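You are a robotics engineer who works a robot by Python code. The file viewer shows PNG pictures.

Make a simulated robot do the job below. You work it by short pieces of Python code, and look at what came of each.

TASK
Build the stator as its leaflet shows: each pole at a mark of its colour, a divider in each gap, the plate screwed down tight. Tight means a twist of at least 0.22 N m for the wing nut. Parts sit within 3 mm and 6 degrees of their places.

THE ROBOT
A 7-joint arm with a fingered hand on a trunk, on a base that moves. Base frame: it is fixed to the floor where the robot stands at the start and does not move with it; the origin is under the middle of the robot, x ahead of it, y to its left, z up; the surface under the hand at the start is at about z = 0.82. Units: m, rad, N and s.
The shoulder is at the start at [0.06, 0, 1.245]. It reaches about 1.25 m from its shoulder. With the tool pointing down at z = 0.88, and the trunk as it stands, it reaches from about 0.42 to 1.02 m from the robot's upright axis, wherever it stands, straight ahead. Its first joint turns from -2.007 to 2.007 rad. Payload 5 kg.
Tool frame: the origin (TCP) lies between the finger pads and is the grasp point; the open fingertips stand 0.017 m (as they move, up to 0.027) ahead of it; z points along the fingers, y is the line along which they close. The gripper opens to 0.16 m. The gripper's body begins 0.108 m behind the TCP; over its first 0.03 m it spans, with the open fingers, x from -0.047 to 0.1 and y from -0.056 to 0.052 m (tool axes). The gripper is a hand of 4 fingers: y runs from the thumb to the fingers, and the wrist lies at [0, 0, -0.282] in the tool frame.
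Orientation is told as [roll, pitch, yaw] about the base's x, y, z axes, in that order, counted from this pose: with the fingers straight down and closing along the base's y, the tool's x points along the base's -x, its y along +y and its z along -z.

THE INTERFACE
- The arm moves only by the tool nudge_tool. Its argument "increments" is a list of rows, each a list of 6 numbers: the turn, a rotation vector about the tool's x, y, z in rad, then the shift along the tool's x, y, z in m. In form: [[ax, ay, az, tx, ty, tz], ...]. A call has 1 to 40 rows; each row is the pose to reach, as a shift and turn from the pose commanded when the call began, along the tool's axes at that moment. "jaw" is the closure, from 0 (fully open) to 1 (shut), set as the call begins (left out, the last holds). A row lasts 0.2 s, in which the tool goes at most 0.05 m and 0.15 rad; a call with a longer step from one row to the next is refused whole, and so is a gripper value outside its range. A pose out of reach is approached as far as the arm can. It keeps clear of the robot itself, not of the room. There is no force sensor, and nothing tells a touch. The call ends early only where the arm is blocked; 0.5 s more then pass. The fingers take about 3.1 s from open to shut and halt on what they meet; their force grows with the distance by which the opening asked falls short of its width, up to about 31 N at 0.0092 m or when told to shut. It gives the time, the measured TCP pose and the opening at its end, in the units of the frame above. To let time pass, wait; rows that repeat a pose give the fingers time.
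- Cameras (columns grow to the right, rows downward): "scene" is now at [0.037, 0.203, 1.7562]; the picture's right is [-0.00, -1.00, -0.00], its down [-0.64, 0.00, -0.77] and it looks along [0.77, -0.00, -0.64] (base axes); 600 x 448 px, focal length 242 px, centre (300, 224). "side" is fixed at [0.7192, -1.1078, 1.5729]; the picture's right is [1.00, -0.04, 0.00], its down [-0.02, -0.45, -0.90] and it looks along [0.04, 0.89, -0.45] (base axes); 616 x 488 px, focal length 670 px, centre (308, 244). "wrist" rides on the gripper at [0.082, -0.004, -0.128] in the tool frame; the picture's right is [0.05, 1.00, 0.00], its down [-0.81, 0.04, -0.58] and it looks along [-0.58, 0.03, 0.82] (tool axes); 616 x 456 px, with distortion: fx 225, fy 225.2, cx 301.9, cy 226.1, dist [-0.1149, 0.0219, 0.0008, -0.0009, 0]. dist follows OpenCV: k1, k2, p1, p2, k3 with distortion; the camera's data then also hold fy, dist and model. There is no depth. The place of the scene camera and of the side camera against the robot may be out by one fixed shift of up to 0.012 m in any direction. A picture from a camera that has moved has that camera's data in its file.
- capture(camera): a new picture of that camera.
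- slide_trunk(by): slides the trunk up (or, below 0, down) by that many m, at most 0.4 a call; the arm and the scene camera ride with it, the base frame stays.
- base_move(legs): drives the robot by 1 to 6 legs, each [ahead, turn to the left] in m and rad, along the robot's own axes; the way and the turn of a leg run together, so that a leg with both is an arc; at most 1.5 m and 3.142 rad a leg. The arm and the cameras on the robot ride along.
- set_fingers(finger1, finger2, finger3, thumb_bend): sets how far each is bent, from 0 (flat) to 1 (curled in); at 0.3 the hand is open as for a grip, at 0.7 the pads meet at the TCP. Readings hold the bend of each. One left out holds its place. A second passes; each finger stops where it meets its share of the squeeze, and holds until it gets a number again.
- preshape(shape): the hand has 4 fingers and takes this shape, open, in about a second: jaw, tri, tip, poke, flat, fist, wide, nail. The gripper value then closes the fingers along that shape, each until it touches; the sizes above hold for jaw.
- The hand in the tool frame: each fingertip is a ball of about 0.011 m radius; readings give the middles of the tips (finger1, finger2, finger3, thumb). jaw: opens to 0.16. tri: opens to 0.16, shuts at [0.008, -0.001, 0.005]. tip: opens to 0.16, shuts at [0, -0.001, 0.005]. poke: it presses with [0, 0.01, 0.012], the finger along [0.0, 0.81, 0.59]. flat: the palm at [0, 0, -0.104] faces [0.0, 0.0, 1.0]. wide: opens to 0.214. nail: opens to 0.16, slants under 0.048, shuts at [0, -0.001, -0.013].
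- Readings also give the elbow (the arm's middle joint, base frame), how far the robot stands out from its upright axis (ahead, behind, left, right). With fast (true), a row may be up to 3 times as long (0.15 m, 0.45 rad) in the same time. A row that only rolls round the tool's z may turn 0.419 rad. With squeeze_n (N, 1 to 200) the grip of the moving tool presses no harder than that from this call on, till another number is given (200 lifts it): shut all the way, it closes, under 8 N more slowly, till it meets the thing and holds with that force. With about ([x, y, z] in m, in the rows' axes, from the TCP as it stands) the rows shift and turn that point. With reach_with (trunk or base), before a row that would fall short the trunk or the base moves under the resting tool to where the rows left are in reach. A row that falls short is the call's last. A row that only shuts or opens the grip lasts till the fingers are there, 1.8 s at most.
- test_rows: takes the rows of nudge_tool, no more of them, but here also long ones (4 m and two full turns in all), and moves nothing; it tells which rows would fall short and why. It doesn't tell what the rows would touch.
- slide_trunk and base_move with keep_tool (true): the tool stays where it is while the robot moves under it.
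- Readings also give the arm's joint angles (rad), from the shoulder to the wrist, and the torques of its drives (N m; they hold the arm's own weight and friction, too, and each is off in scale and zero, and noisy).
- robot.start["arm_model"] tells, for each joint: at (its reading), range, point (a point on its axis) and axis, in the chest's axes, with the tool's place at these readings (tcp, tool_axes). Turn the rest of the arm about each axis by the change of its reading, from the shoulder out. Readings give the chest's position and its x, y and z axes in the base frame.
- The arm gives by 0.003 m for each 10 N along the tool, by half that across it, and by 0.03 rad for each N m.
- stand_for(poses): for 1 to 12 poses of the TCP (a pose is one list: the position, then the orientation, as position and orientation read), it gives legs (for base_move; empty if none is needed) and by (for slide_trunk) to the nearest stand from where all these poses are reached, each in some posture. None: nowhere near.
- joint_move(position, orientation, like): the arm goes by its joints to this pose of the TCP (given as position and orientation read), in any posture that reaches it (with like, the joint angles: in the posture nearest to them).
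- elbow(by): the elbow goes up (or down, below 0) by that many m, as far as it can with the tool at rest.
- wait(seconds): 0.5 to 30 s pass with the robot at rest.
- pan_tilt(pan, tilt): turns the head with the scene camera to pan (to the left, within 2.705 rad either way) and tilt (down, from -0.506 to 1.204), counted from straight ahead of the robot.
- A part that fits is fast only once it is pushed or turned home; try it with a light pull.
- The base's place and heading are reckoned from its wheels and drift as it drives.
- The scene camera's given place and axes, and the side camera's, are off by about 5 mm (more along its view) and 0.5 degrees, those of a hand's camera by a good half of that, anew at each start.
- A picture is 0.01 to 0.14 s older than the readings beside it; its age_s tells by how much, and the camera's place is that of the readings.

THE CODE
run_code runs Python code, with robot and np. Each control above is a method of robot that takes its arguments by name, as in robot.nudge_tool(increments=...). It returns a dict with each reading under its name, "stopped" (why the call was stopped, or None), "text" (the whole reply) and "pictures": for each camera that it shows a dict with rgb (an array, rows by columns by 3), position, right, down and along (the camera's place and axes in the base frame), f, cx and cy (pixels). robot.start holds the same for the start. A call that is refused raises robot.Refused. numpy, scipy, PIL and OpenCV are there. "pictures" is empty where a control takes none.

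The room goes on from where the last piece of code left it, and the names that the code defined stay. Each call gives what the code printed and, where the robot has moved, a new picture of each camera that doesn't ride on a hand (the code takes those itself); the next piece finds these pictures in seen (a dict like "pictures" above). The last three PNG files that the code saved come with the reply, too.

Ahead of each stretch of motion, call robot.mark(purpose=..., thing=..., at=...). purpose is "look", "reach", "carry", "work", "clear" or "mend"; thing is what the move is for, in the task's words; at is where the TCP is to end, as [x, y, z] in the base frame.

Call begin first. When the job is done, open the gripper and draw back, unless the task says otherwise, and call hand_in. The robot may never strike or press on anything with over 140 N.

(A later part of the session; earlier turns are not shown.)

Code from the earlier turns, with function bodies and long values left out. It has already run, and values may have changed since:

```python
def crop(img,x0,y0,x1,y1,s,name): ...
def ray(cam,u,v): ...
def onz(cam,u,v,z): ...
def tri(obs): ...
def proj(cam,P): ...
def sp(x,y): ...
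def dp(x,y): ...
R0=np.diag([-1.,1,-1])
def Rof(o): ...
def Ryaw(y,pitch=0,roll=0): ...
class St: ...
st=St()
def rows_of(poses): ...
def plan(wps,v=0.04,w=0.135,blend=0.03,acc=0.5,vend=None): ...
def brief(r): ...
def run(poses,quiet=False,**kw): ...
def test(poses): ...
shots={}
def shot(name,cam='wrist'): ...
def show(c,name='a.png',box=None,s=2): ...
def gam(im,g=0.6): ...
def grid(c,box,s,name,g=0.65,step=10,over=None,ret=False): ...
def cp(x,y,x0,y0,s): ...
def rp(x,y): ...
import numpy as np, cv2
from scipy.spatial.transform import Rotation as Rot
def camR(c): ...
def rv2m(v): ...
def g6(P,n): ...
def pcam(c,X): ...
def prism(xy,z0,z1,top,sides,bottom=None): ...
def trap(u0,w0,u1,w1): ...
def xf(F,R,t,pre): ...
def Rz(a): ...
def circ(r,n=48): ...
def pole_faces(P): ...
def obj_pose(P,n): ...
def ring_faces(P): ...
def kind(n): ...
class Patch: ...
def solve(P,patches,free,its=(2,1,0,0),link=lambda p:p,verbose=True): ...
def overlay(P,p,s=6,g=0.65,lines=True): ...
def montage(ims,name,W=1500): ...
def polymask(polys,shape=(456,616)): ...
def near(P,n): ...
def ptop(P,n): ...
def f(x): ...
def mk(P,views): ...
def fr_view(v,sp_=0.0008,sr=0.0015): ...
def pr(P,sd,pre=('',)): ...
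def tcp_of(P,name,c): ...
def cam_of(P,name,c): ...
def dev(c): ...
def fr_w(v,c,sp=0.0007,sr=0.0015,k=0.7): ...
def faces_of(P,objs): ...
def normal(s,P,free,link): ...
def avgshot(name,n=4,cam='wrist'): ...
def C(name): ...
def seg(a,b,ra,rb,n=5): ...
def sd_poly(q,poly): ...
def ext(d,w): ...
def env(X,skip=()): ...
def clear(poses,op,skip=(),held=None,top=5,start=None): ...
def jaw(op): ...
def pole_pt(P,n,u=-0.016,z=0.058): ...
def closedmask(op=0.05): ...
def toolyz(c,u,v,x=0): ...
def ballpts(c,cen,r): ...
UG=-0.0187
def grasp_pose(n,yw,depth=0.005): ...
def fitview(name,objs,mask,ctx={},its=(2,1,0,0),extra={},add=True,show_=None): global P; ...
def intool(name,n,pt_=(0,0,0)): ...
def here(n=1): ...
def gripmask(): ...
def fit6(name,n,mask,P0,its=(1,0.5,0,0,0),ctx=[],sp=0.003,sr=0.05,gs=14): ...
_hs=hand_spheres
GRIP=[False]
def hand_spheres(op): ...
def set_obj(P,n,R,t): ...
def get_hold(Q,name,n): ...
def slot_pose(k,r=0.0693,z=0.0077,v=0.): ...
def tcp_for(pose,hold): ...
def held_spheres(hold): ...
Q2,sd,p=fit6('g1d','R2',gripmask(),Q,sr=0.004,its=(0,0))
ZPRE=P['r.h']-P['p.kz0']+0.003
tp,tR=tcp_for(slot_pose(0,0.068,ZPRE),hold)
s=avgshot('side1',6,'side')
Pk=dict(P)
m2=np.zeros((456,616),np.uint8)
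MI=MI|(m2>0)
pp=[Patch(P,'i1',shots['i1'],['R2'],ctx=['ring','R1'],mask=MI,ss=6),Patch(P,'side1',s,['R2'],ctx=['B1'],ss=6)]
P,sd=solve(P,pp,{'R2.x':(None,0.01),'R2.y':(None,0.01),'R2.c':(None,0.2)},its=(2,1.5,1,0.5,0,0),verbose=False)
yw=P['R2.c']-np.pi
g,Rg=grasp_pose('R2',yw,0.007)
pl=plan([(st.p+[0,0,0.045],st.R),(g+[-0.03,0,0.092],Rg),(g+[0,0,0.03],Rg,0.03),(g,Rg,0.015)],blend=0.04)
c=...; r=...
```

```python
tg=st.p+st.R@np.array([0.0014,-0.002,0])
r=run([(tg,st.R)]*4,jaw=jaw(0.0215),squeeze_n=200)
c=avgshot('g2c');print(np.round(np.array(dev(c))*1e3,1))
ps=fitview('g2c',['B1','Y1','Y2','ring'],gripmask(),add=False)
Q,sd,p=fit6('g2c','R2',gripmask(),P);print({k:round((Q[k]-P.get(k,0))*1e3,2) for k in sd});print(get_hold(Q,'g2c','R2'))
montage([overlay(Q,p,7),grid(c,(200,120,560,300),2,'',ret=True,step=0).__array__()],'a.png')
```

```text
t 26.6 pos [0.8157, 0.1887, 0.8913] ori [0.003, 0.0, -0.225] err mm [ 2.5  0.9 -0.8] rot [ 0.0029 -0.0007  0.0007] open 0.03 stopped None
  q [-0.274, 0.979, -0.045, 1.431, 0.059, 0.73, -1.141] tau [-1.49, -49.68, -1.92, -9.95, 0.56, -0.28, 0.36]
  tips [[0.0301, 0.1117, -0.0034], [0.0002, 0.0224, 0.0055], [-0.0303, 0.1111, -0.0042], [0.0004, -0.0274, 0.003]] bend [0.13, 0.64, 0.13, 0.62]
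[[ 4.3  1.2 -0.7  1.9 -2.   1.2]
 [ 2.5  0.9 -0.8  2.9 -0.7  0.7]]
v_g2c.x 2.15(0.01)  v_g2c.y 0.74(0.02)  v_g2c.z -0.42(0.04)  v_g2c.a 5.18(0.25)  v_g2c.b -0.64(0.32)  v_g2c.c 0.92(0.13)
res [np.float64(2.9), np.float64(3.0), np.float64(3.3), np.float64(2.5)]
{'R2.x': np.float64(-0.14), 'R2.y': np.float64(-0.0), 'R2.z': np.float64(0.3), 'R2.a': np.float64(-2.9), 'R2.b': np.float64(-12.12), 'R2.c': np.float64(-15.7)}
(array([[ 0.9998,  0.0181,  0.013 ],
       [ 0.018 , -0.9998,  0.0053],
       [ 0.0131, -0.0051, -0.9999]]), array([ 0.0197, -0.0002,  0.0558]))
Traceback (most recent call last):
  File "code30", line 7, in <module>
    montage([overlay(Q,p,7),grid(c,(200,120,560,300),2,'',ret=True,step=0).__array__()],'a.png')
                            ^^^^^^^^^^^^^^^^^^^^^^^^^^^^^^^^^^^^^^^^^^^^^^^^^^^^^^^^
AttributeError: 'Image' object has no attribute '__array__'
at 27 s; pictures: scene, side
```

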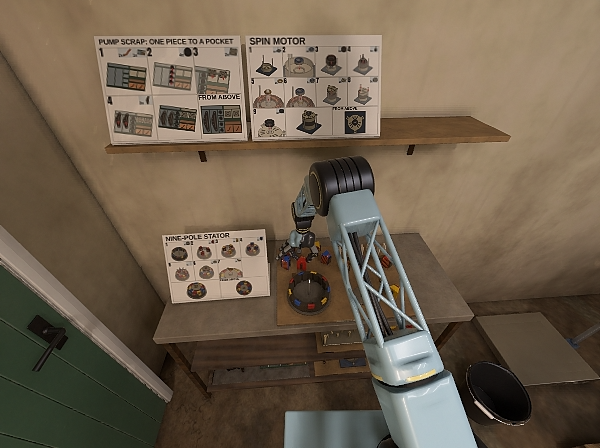

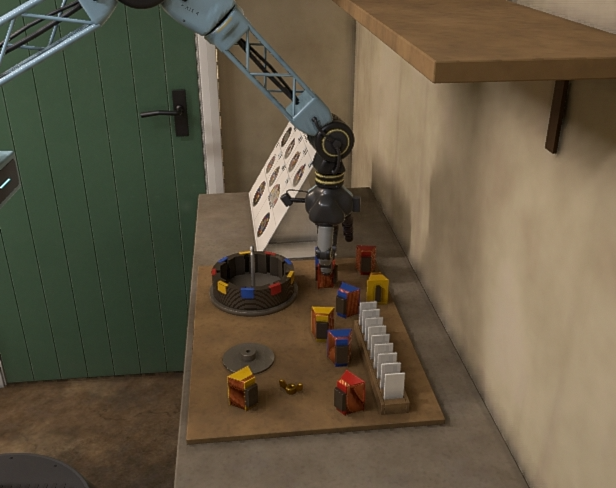

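```python
hold=get_hold(Q,'g2c','R2')
robot.mark(purpose='carry',thing='red pole',at=[0.604,0.159,0.899])
r=run([(st.p+[0,0,z],st.R) for z in (0.002,0.006,0.013,0.02)])
c=avgshot('l1');print(np.round(np.array(dev(c))*1e3,1))
ps=fitview('l1',['B1','Y1','Y2','ring'],gripmask(),add=False)
def from_hold(name,n,hold,P0=None):
    Q=dict(P0 or P);p,R=tcp_of(Q,name,shots[name]);set_obj(Q,n,R@hold[0],p+R@hold[1]);return Q
Q,sd,p=fit6('l1','R2',gripmask(),from_hold('l1','R2',hold),its=(1.5,1,0.5,0,0));pr(Q,sd);print(get_hold(Q,'l1','R2'))
montage([overlay(Q,p,7),np.array(grid(c,(100,100,560,300),2,'',ret=True,step=0))],'a.png',1600)
```

```text
t 27.9 pos [0.8145, 0.1888, 0.9104] ori [0.003, 0.0, -0.225] err mm [ 1.3  1.  -1.7] rot [ 0.0029 -0.0007  0.0007] open 0.0289 stopped None
  q [-0.274, 0.948, -0.045, 1.442, 0.054, 0.75, -1.14] tau [-0.75, -51.0, -1.85, -11.97, 0.53, -0.28, 0.32]
  tips [[0.0302, 0.0955, 0.0042], [0.0002, 0.0224, 0.0055], [-0.0301, 0.0936, 0.0038], [-0.0005, -0.0255, 0.0033]] bend [0.25, 0.64, 0.28, 0.63]
[[ 2.8  0.6 -1.3  0.9 -2.1  1. ]
 [ 1.3  1.  -1.7  2.9 -0.7  0.7]]
v_l1.x 1.26(0.02)  v_l1.y 0.23(0.03)  v_l1.z -0.13(0.05)  v_l1.a 5.91(0.30)  v_l1.b -1.80(0.36)  v_l1.c 1.49(0.15)
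res [np.float64(3.2), np.float64(2.8), np.float64(3.1), np.float64(2.2)]
R2.x 794.09(0.18)  R2.y 192.35(0.16)  R2.z 19.59(0.34)  R2.a -20.11(3.90)  R2.b -10.70(3.56)  R2.c 2895.35(4.46)
(array([[ 0.9997,  0.0221,  0.0145],
       [ 0.0218, -0.9995,  0.0234],
       [ 0.015 , -0.0231, -0.9996]]), array([ 0.0209, -0.0007,  0.0568]))
at 28 s; pictures: scene, side, a.png
```

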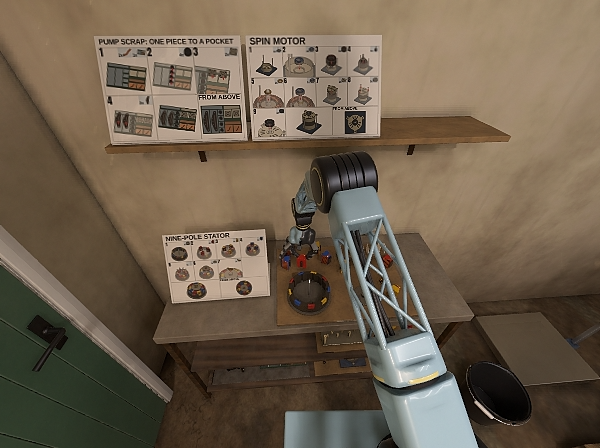

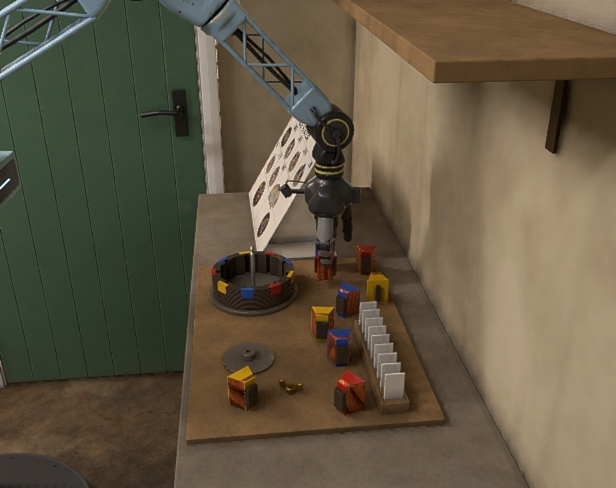

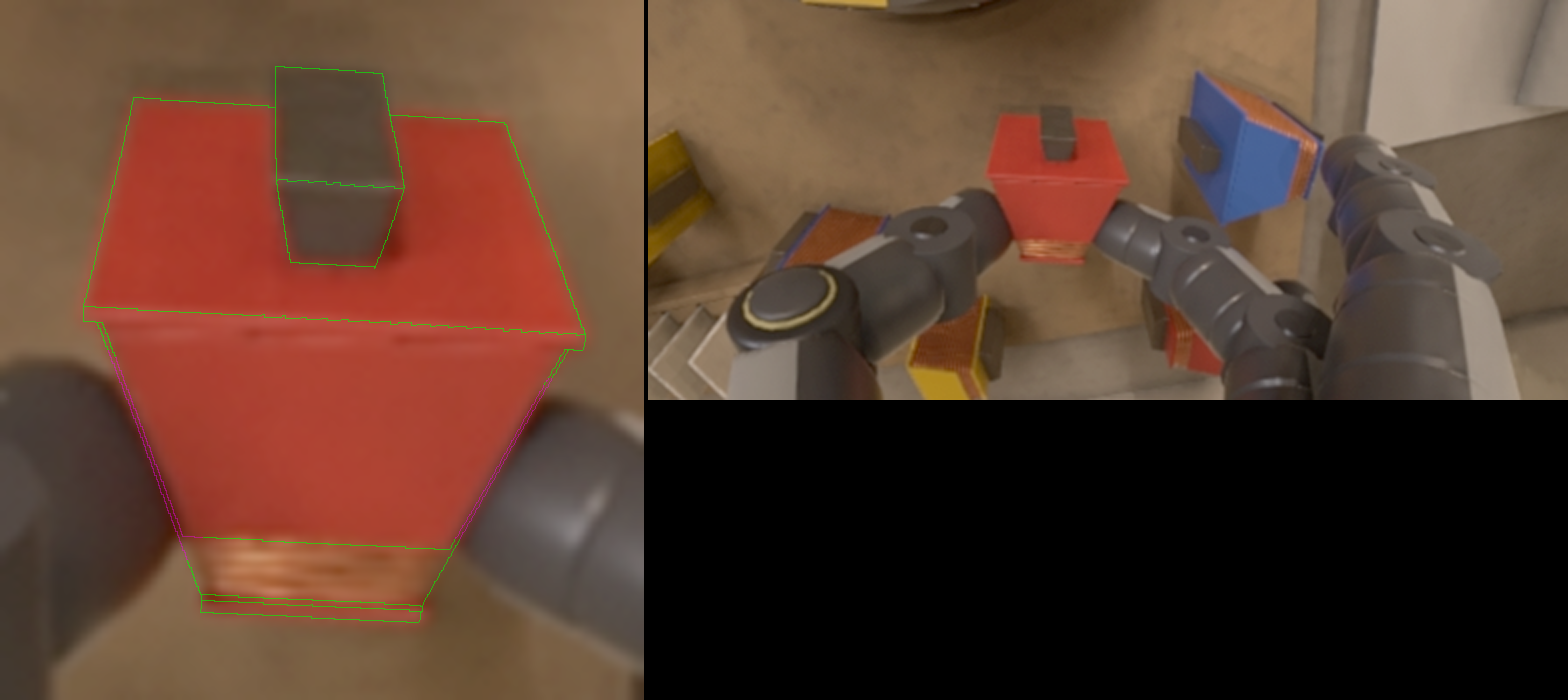

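```python
hold=get_hold(Q,'l1','R2')
r=robot.wait(seconds=0.5);st.last=r;brief(r)
c=avgshot('l2');print(np.round(np.array(dev(c))*1e3,1))
ps=fitview('l2',['B1','Y1','Y2','ring'],gripmask(),add=False)
Q,sd,p=fit6('l2','R2',gripmask(),from_hold('l2','R2',hold),its=(1,0.5,0,0));pr(Q,sd);print(get_hold(Q,'l2','R2'))
d=shots['l2']['rgb'].astype(float)-shots['l1']['rgb']
crop(np.clip(128+4*d,0,255).astype(np.uint8),200,120,520,300,4,'a.png')
```

```text
t 28.4 pos [0.8149, 0.1894, 0.9126] ori [0.003, 0.0, -0.225] err mm [1.7 1.6 0.5] rot [ 0.0029 -0.0007  0.0007] open 0.0282 stopped None
  q [-0.274, 0.948, -0.045, 1.44, 0.054, 0.752, -1.14] tau [-1.05, -51.88, -2.28, -11.44, 0.43, -0.32, 0.23]
  tips [[0.0297, 0.0944, 0.0044], [-0.0001, 0.0224, 0.0056], [-0.0301, 0.0936, 0.0038], [-0.0005, -0.0255, 0.0033]] bend [0.27, 0.65, 0.28, 0.63]
[[ 2.7  2.2 -0.4  0.8 -2.3  2.1]
 [ 1.7  1.6  0.5  2.9 -0.7  0.7]]
v_l2.x 1.54(0.02)  v_l2.y 0.38(0.02)  v_l2.z 0.44(0.04)  v_l2.a 6.00(0.27)  v_l2.b -0.36(0.36)  v_l2.c 1.43(0.16)
res [np.float64(3.1), np.float64(2.7), np.float64(3.0), np.float64(2.2)]
R2.x 793.93(0.17)  R2.y 192.23(0.17)  R2.z 19.73(0.33)  R2.a -24.66(3.86)  R2.b -18.90(3.36)  R2.c 2897.27(4.05)
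(array([[ 0.9995,  0.0203,  0.0249],
       [ 0.0196, -0.9995,  0.0258],
       [ 0.0254, -0.0253, -0.9994]]), array([ 0.0212, -0.001 ,  0.0572]))
at 28 s; pictures: scene, side, a.png
```

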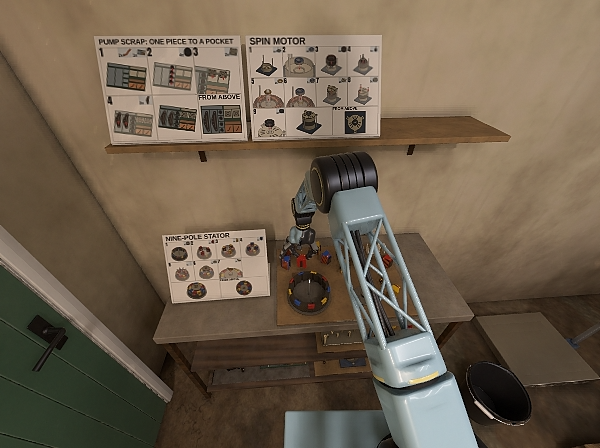

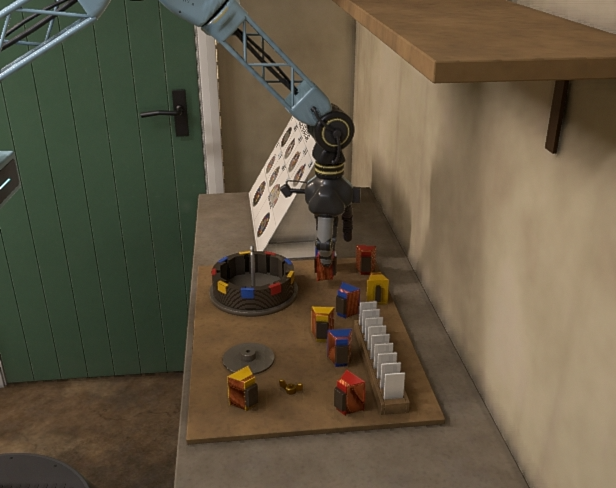

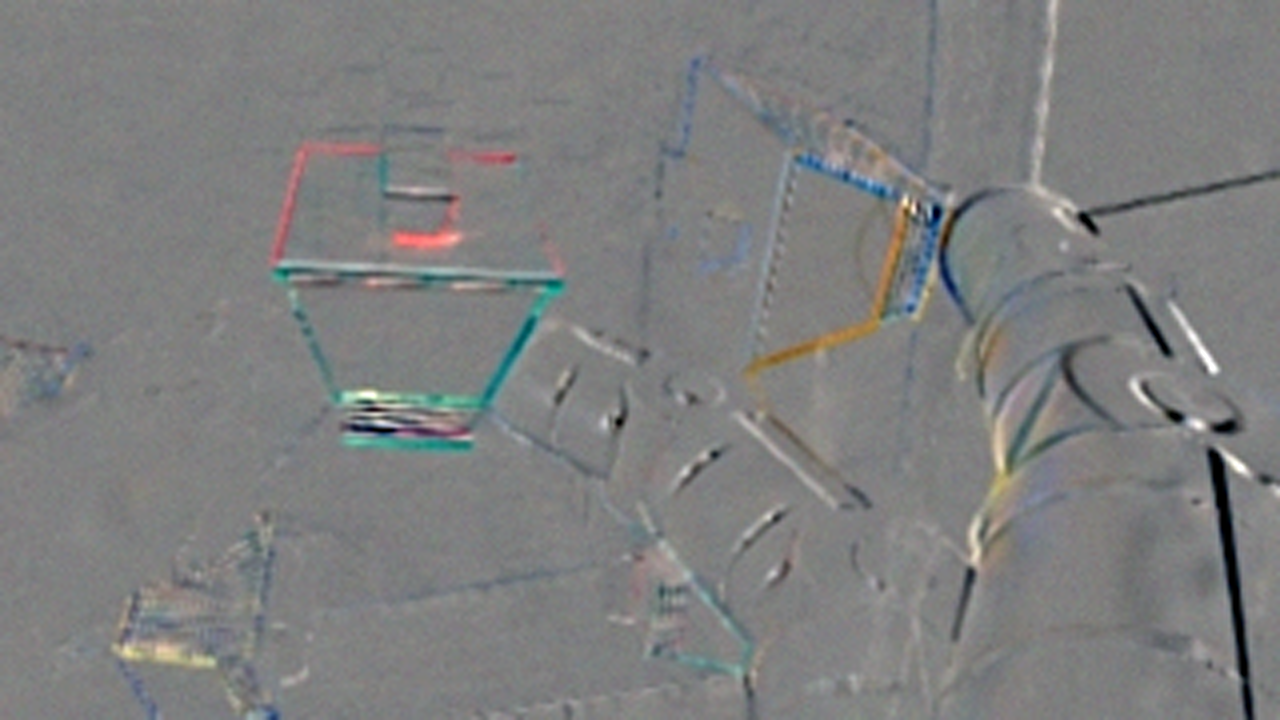

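```python
def topc(h): return h[0]@np.array([UG,0,P['p.H']-0.006])+h[1]
for nm in ('g2','g2c','l1','l2'):
    Q=from_hold(nm,'R2',hold) if nm[0]=='l' else dict(P);out=[]
    for i in range(5):
        Q,sd,p=fit6(nm,'R2',gripmask(),Q,its=(0.5,0,0) if i else (1,1,0.5,0,0));h=get_hold(Q,nm,'R2');out.append(np.r_[topc(h),h[0][0,2],h[0][1,2],h[0][0,1]])
    print(nm,shots[nm]['rd']['time_s'],np.round(np.mean(out[1:],0)*1e3,2),np.round(np.std(out[1:],0)*1e3,2),shots[nm]['rd']['opening'])
ims=[np.array(grid(shots[n],(240,140,370,245),5,'',ret=True,step=10)) for n in ('g2','g2c','l1','l2')]
montage(ims,'a.png',1400)
```

```text
g2 25.3 [ 1.63 -2.36  3.16 14.29 -2.44  3.8 ] [0.01 0.01 0.02 0.49 0.41 0.36] 0.0468
g2c 26.6 [ 1.7  -0.25  3.08 12.04  5.42 19.7 ] [0.01 0.01 0.02 0.36 0.89 0.51] 0.03
l1 27.9 [ 2.96  0.14  3.96 16.58 21.85 20.73] [0.02 0.   0.04 0.47 0.43 0.34] 0.0289
l2 28.4 [ 3.81 -0.05  4.31 25.93 25.64 19.29] [0.03 0.02 0.04 0.88 0.63 0.61] 0.0282
at 28 s; pictures: a.png
```

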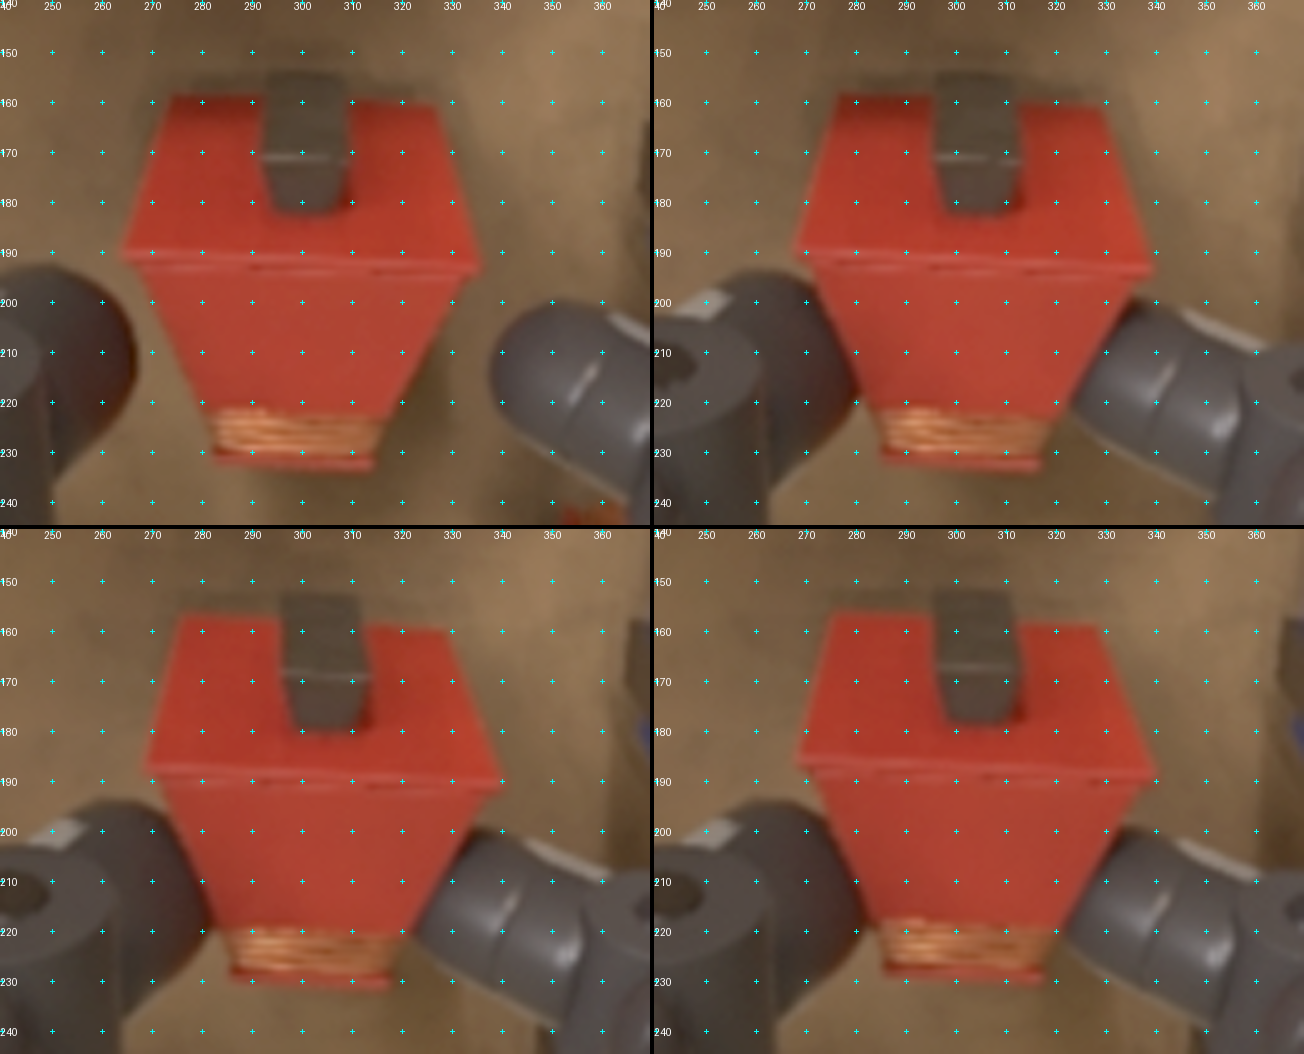

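```python
def meas(nm,n,hold,mask=None,reps=3):
    Q=from_hold(nm,n,hold)
    for i in range(reps):
        Q,sd,p=fit6(nm,n,gripmask() if mask is None else mask,Q,its=(0.5,0,0) if i else (1.5,1,0.5,0,0))
    h=get_hold(Q,nm,n);print(nm,shots[nm]['rd']['time_s'],np.round(np.r_[topc(h),h[0][0,2],h[0][1,2],h[0][0,1]]*1e3,2),shots[nm]['rd']['opening'],'res',round(p.sc,1));return h,Q,p
hold=h
robot.mark(purpose='mend',thing='red pole',at=[float(a) for a in st.p+[-0.004,0,0]])
r=run([(st.p+[-0.002,0,0],st.R),(st.p+[-0.004,0,0],st.R)],jaw=1.0)
c=avgshot('l3');f_=fr_w('l3',c);P.update({k:a[0] for k,a in f_.items()})
hold,Q,p=meas('l3','R2',hold)
```

```text
t 29.3 pos [0.811, 0.1894, 0.9115] ori [0.003, 0.0, -0.225] err mm [ 1.8  1.6 -0.6] rot [ 0.0029 -0.0007  0.0007] open 0.0272 stopped None
  q [-0.276, 0.942, -0.045, 1.454, 0.054, 0.744, -1.138] tau [-1.29, -52.16, -2.19, -10.64, 0.37, -0.49, 0.26]
  tips [[0.0289, 0.0936, 0.0046], [-0.0005, 0.0219, 0.0046], [-0.0306, 0.0945, 0.0045], [-0.0008, -0.0257, 0.0025]] bend [0.27, 0.65, 0.27, 0.63]
l3 29.3 [ 5.08 -0.03  4.9  42.26 31.   24.98] 0.0272 res 2.9
at 29 s; pictures: scene, side
```

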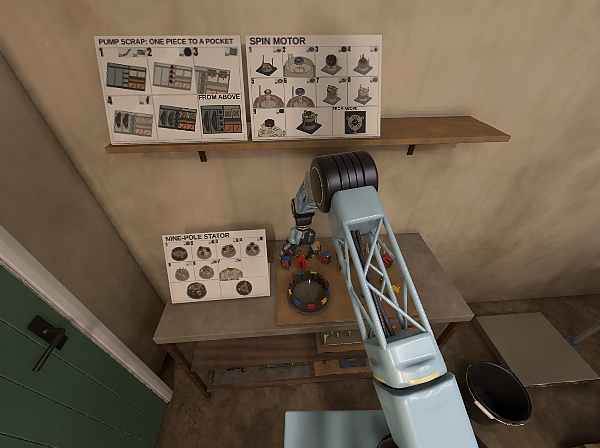

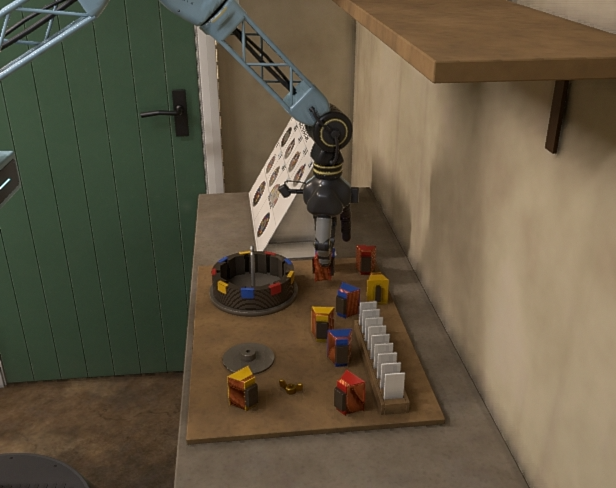

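```python
def hand_spheres(op):
    S=_hs(op)
    if GRIP[0]:
        S['f13']=np.vstack([S['f13']]+[np.array(seg((x,y,z),(x,y2,z2),0.0105,0.0115,3)+seg((x,y2,z2),(x,0.072,-0.06),0.0115,0.013)) for x in (0.03,-0.03) for y,z,y2,z2 in ((0.094,0.0045,0.091,-0.022),(0.111,-0.004,0.101,-0.029))])
    return S
GRIP[0]=True
BIAS=np.array([0.0015,0.001,-0.0006])
hp=(hold[0],hold[1]+[0.0008,0,0.0006])
Rp=Rz(np.radians(198));tp,tR=tcp_for((Rp,np.array([0.773,0.166,P['zb']])),hp);tp=tp-BIAS;print(tp,st.p,Rot.from_matrix(tR@R0).as_euler('xyz'))
pl=plan([(tp+[0,0,0.016],tR),(tp,tR,0.01)],blend=0.01,w=0.14,acc=0.8)
m=clear(pl,0.028,skip=['R2','board'],held=held_spheres(hold));clear(pl[-1:],0.05,skip=['R2'],start=pl[-1])
```

```text
[0.7951 0.1727 0.8939] [0.8092 0.1878 0.9121] [0.031  0.0423 0.3392]
clear: f13-B1 -6.2@6, f13-R1 20.0@0, f13-ring 23.7@6, f13-leaflet 24.8@0, held-ring 25.0@5 | rows 7
clear: f13-B1 -6.2@0, f13-ring 23.7@0, f2-B1 29.2@0, th-B2 31.9@0, f13-leaflet 38.4@0 | rows 1
at 29 s; pictures: none, as the robot has not moved
```

```python
import io,contextlib
def qclear(*a,**k):
    with contextlib.redirect_stdout(io.StringIO()): return clear(*a,**k)
res=[]
for yw_ in (-13,0,15,25,35):
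    for x in (0.785,0.795,0.805):
        for y in (0.13,0.145,0.16,0.175):
            R_=Ryaw(np.radians(yw_));p_=np.array([x,y,0.889])
            GRIP[0]=True;m=qclear([(p_,R_)],0.05,skip=['R2','board'],held=held_spheres(hold),start=(p_,R_))
            res.append((round(m*1e3,1),yw_,x,y))
print(sorted(res,reverse=True)[:15])
```

```text
[(np.float64(8.8), 25, 0.785, 0.175), (np.float64(5.5), 35, 0.805, 0.175), (np.float64(1.9), 25, 0.795, 0.175), (np.float64(0.2), -13, 0.785, 0.13), (np.float64(-0.8), -13, 0.795, 0.175), (np.float64(-1.4), 35, 0.795, 0.175), (np.float64(-1.4), 0, 0.805, 0.13), (np.float64(-1.5), 15, 0.805, 0.13), (np.float64(-1.5), 15, 0.795, 0.13), (np.float64(-1.5), 0, 0.795, 0.13), (np.float64(-1.5), 0, 0.785, 0.13), (np.float64(-1.5), -13, 0.805, 0.13), (np.float64(-1.5), -13, 0.795, 0.13), (np.float64(-1.8), 35, 0.785, 0.13), (np.float64(-2.0), 25, 0.785, 0.16)]
at 29 s; pictures: none, as the robot has not moved
```

```python
GRIP[0]=True
hp=(hold[0],hold[1]+[0.0012,0,0.0009])
tR=Ryaw(np.radians(25));zl=P['zb']+(hp[1]+hp[0]@np.array([-0.016,0,0]))[2]
tp=np.array([0.785,0.175,zl])-BIAS;print(tp)
pl=plan([(st.p+[-0.008,-0.004,0.005],Ryaw(np.radians(0))),(tp+[0,0,0.018],tR),(tp,tR,0.011)],blend=0.01,w=0.145,acc=0.9)
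m=clear(pl,0.028,skip=['R2','board'],held=held_spheres(hold))
if m>0.002:
    robot.mark(purpose='mend',thing='red pole',at=[float(a) for a in tp])
    r=run(pl)
    c=avgshot('l4');f_=fr_w('l4',c);P.update({k:a[0] for k,a in f_.items()})
    ps=fitview('l4',['ring','Y1'],gripmask(),add=False)
    hold,Q,p=meas('l4','R2',hp);print({k:round(Q[k],4) for k in Q if k.startswith('R2.')});show(c,'a.png')
```

```text
[0.7835 0.174  0.8945]
clear: f13-B1 4.8@0, f13-ring 7.6@6, held-ring 16.5@6, f13-R1 20.7@0, f13-leaflet 24.7@0 | rows 7
t 31.1 pos [0.785, 0.1768, 0.8948] ori [0.001, 0.0, 0.433] err mm [1.5 2.8 0.3] rot [ 0.0009  0.0004 -0.0033] open 0.026 stopped None
  q [-0.171, 0.93, 0.101, 1.543, -0.131, 0.675, -1.67] tau [-1.24, -47.49, -0.47, -9.15, 0.58, -0.44, 0.33]
  tips [[0.0289, 0.0936, 0.0046], [-0.0005, 0.0219, 0.0046], [-0.0306, 0.0945, 0.0045], [0.0007, -0.0236, 0.0028]] bend [0.27, 0.65, 0.27, 0.63]
v_l4.x 1.54(0.01)  v_l4.y 1.97(0.03)  v_l4.z 0.05(0.06)  v_l4.a -4.71(0.50)  v_l4.b 0.66(0.45)  v_l4.c -3.83(0.19)
res [np.float64(2.2)]
l4 31.1 [ 8.33  0.18  4.82 90.77 44.8  31.21] 0.026 res 3.5
{'R2.x': np.float64(0.7656), 'R2.y': np.float64(0.1649), 'R2.c': np.float64(-2.7382), 'R2.z': np.float64(0.0003), 'R2.a': np.float64(-0.0073), 'R2.b': np.float64(-0.1007)}
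at 31 s; pictures: scene, side, a.png
```

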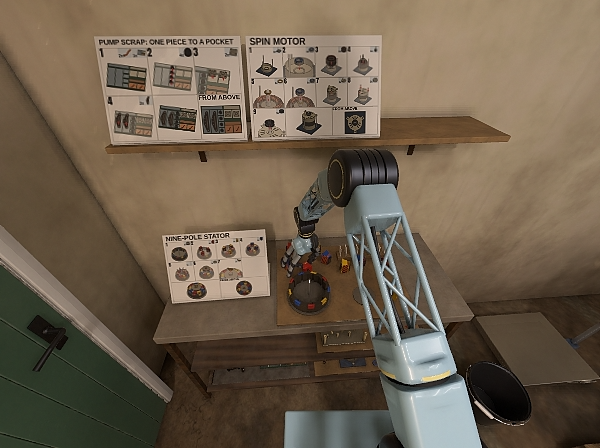

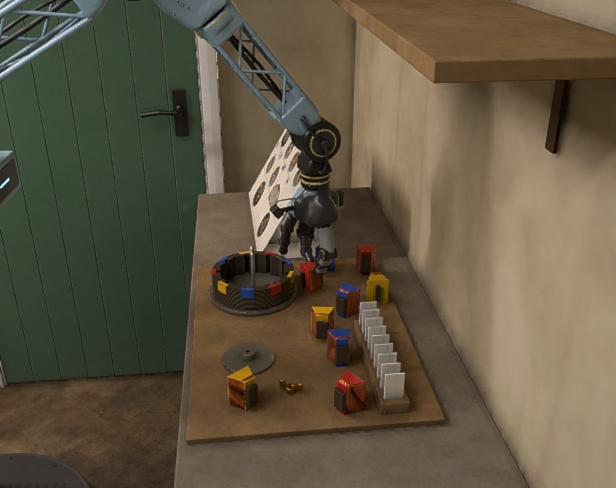

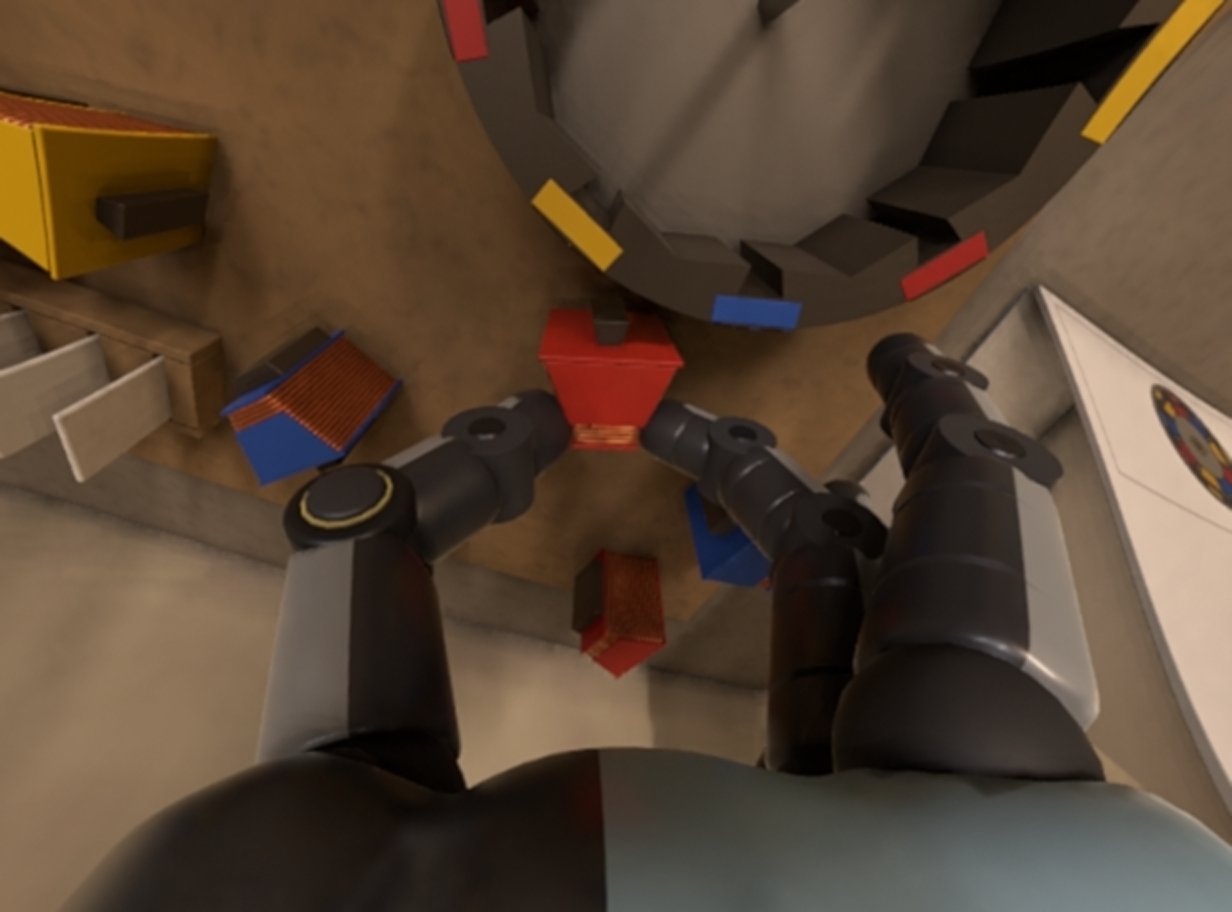

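```python
P.update({k:Q[k] for k in Q if k.startswith('R2.')});P['R2.a']=P['R2.b']=P['R2.z']=0
VX,VZ=0.00145,0.00067
def hold0(side,t=0.,u0=-0.0155,d0=0.009):
    """side +1: camera on the pole's key side; -1: camera on its narrow side"""
    z=np.array([0,0.04,-1.]);z/=np.linalg.norm(z);u=np.array([side,0.025 if side>0 else 0.008,0.]);u-=z*(u@z);u/=np.linalg.norm(u)
    R=np.c_[u,np.cross(z,u),z];return R,np.array([0,0,0.005])-R@np.array([u0-VX*t,0,P['p.H']-d0+VZ*t])
g,Rg=tcp_for(obj_pose(P,'R2'),hold0(1));print(g,st.p,Rot.from_matrix(Rg@R0).as_euler('xyz'))
GRIP[0]=True;m=clear([(g,Rg)],0.052)
BIAS=np.array([0.0014,0.001,-0.0003])
pl=here(2)+plan([(g-BIAS,Rg,0.006)],acc=0.8)
if m>0.002:
    r=run(pl,jaw=jaw(0.052))
    c=avgshot('g3')
    ex={k:(None,0.004 if k[-1]!='c' else 0.1) for k in ('R2.x','R2.y','R2.c')}
    ps=fitview('g3',['R2','B2','Y2','R1','ring'],closedmask(0.052),extra=ex,add=False,its=(1.5,1,0.5,0,0),show_='a.png')
    h=get_hold(P,'g3','R2');print(topc(h),topc(hold0(1)),h[0])
```

```text
[0.7799 0.1708 0.8901] [0.7835 0.174  0.8945] [0.04   0.     0.4284]
clear: f13-ring 3.7@0, f2-R2 7.1@0, th-R2 8.6@0, f13-B1 12.8@0, f2-ring 21.4@0 | rows 1
t 33.2 pos [0.779, 0.1718, 0.8898] ori [0.041, -0.004, 0.433] err mm [ 0.5  2.  -0.6] rot [ 0.0026 -0.0032  0.0046] open 0.0511 stopped None
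  q [-0.129, 0.93, 0.134, 1.56, -0.112, 0.663, -1.705] tau [-0.8, -47.02, 1.91, -9.18, 0.6, -0.44, 0.33]
  tips [[0.0304, 0.1229, -0.0129], [0.0, 0.0363, 0.0074], [-0.0295, 0.125, -0.0148], [0.0003, -0.0388, 0.004]] bend [0.02, 0.57, 0.01, 0.57]
v_g3.x 0.24(0.01)  v_g3.y 1.26(0.02)  v_g3.z -0.75(0.03)  v_g3.a 2.03(0.22)  v_g3.b -3.30(0.25)  v_g3.c 3.44(0.08)  R2.x 762.17(0.09)  R2.y 165.57(0.08)  R2.c -2739.85(5.13)
res [np.float64(3.3), np.float64(3.0), np.float64(2.6), np.float64(2.3), np.float64(2.1)]
[-0.0013  0.0013  0.0016] [-0.0032  0.      0.002 ] [[ 0.9995  0.0301 -0.0038]
 [ 0.0302 -0.9987  0.0404]
 [-0.0026 -0.0405 -0.9992]]
at 33 s; pictures: scene, side, a.png
```

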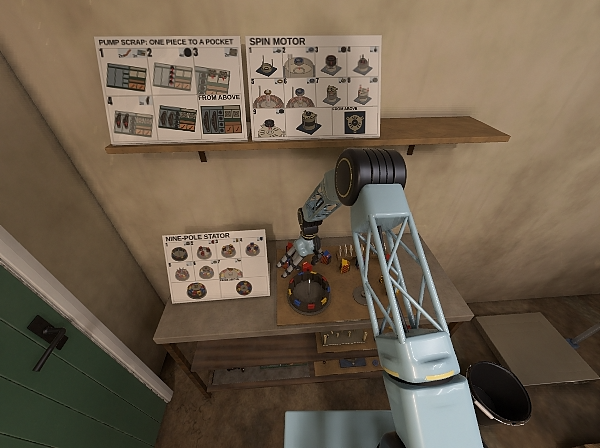

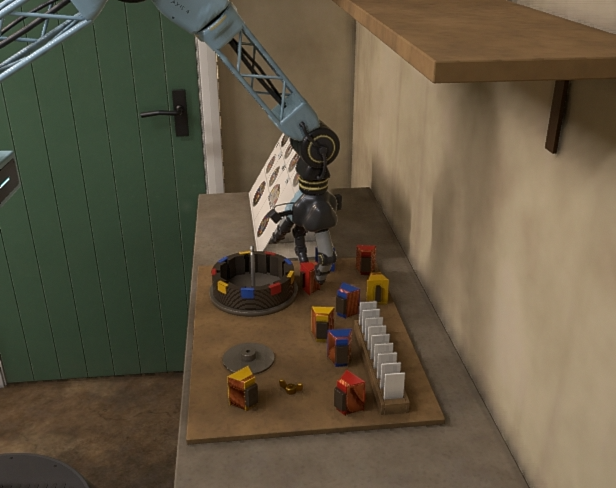

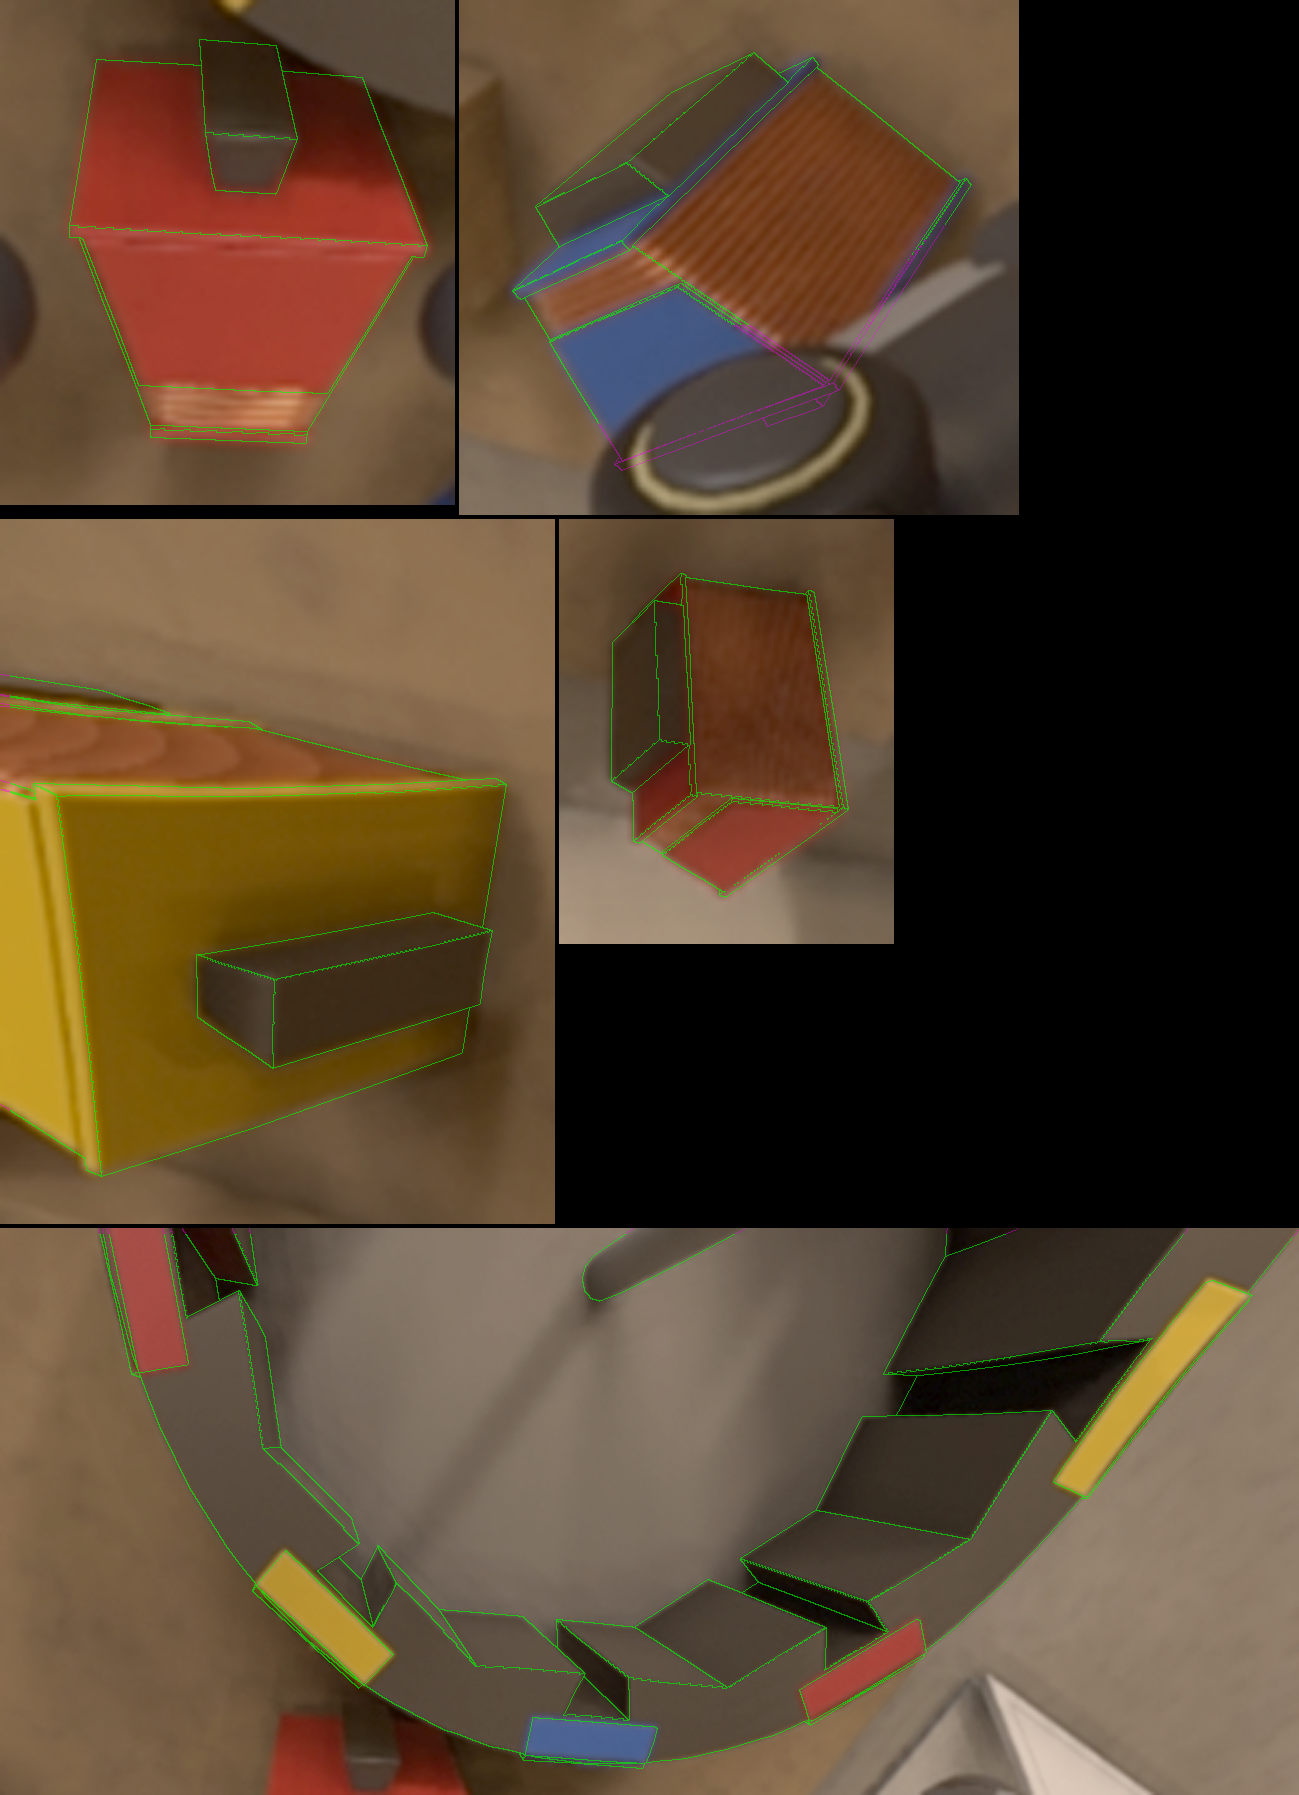

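```python
def plan_from(start,wps,**k):
    sv=(st.p,st.R);st.p,st.R=start
    try: return plan(wps,**k)
    finally: st.p,st.R=sv
def corrected(name,want):
    """command that brings the measured TCP of view name to pose want"""
    p,R=tcp_of(P,name,shots[name]);return st.p+(want[0]-p),want[1]@R.T@st.R
def carry_plan(name,n,k,side,vias,zc=1.018,rin=0.0675):
    g,Rg=corrected(name,tcp_for(obj_pose(P,n),hold0(side)))
    first=[(g,Rg)]*4+[(g+[0,0,0.004],Rg)];ta=2.6
    for it in range(2):
        tp,tR=tcp_for(slot_pose(k,rin,ZPRE),hold0(side,ta));tp=tp-BIAS
        pl=plan_from(first[-1],vias(g,Rg,tp,tR)+[(tp+[0,0,0.02],tR),(tp,tR,0.016)],v=0.045,w=0.145,blend=0.05,acc=0.55)
        ta=(len(pl)+1)*0.2+0.25
    GRIP[0]=True;hs=held_spheres(hold0(side,ta/2))
    GRIP[0]=False;clear(first[-1:],0.036,skip=[n],start=first[0]);GRIP[0]=True
    clear(pl,0.034,skip=[n,'board'],held=hs,start=pl[0],top=7)
    print('air time',ta,'yaw',np.degrees(Rot.from_matrix(tR@R0).as_euler('xyz')[2]));return first+pl,ta,tp
def mid(Ra,Rb,t): return Ra@rv2m(Rot.from_matrix(Ra.T@Rb).as_rotvec()*t)
vias=lambda g,Rg,tp,tR:[(g+[0,0,0.07],Rg),([0.735,0.168,1.022],mid(Rg,tR,0.3)),([tp[0]+0.012,tp[1],1.026],tR),([tp[0],tp[1],0.995],tR)]
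pl,ta,tp=carry_plan('g3','R2',0,1,vias)
for p_,R_ in pl: print(np.round(p_,3),end='')
```

```text
clear: f2-ring 18.5@0, f13-ring 23.5@0, th-ring 38.7@0, f13-B1 38.7@0, th-board 39.1@0 | rows 1
clear: held-ring 0.0@9, f13-ring 7.6@0, held-stud 10.0@6, f13-B1 19.0@0, f2-ring 20.9@0, th-ring 32.6@9, f13-leaflet 39.7@2 | rows 10
air time 2.45 yaw 5.427768864548441
[0.776 0.17  0.891][0.776 0.17  0.891][0.776 0.17  0.891][0.776 0.17  0.891][0.776 0.17  0.895][0.776 0.17  0.907][0.776 0.17  0.943][0.76  0.169 0.984][0.732 0.168 1.017][0.688 0.164 1.024][0.644 0.161 1.025][0.607 0.158 1.006][0.602 0.158 0.969][0.602 0.158 0.952][0.602 0.158 0.941]
at 33 s; pictures: none, as the robot has not moved
```

```python
vias=lambda g,Rg,tp,tR:[(g+[0,0,0.08],Rg),([0.74,0.168,1.033],mid(Rg,tR,0.3)),([tp[0]+0.012,tp[1],1.036],tR),([tp[0],tp[1],1.0],tR)]
pl,ta,tp=carry_plan('g3','R2',0,1,vias)
robot.mark(purpose='carry',thing='red pole',at=[float(tp[0]),float(tp[1]),0.901])
r=run(pl,jaw=1.0)
c=avgshot('i2');print(np.round(np.array(dev(c))*1e3,1));grid(c,(190,100,430,300),6,'a.png',step=0)
```

```text
clear: f2-ring 18.5@0, f13-ring 23.5@0, th-ring 38.7@0, f13-B1 38.7@0, th-board 39.1@0 | rows 1
clear: held-ring 0.2@10, f13-ring 6.8@0, held-stud 17.3@7, f13-B1 18.6@0, f2-ring 20.6@0, th-ring 32.8@10, f13-leaflet 39.9@2 | rows 11
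air time 2.6500000000000004 yaw 5.427768864548441
t 36.9 pos [0.6046, 0.1598, 0.9412] ori [0.041, -0.001, 0.098] err mm [2.5 1.7 0.2] rot [ 0.0011 -0.0009  0.0033] open 0.0001 stopped None
  q [-0.209, 0.635, 0.066, 2.068, 0.005, 0.431, -1.412] tau [-0.96, -35.66, -0.7, -5.53, 0.43, -0.32, 0.28]
  tips [[0.0296, 0.1023, 0.0021], [0.0001, 0.0072, 0.0061], [-0.0301, 0.1009, 0.0006], [-0.0002, -0.0091, 0.0021]] bend [0.21, 0.71, 0.22, 0.7]
[[ 3.5  1.8 -0.8  0.3  0.5  2.1]
 [ 2.5  1.7  0.2  1.1 -0.9  3.3]]
at 37 s; pictures: scene, side, a.png
```

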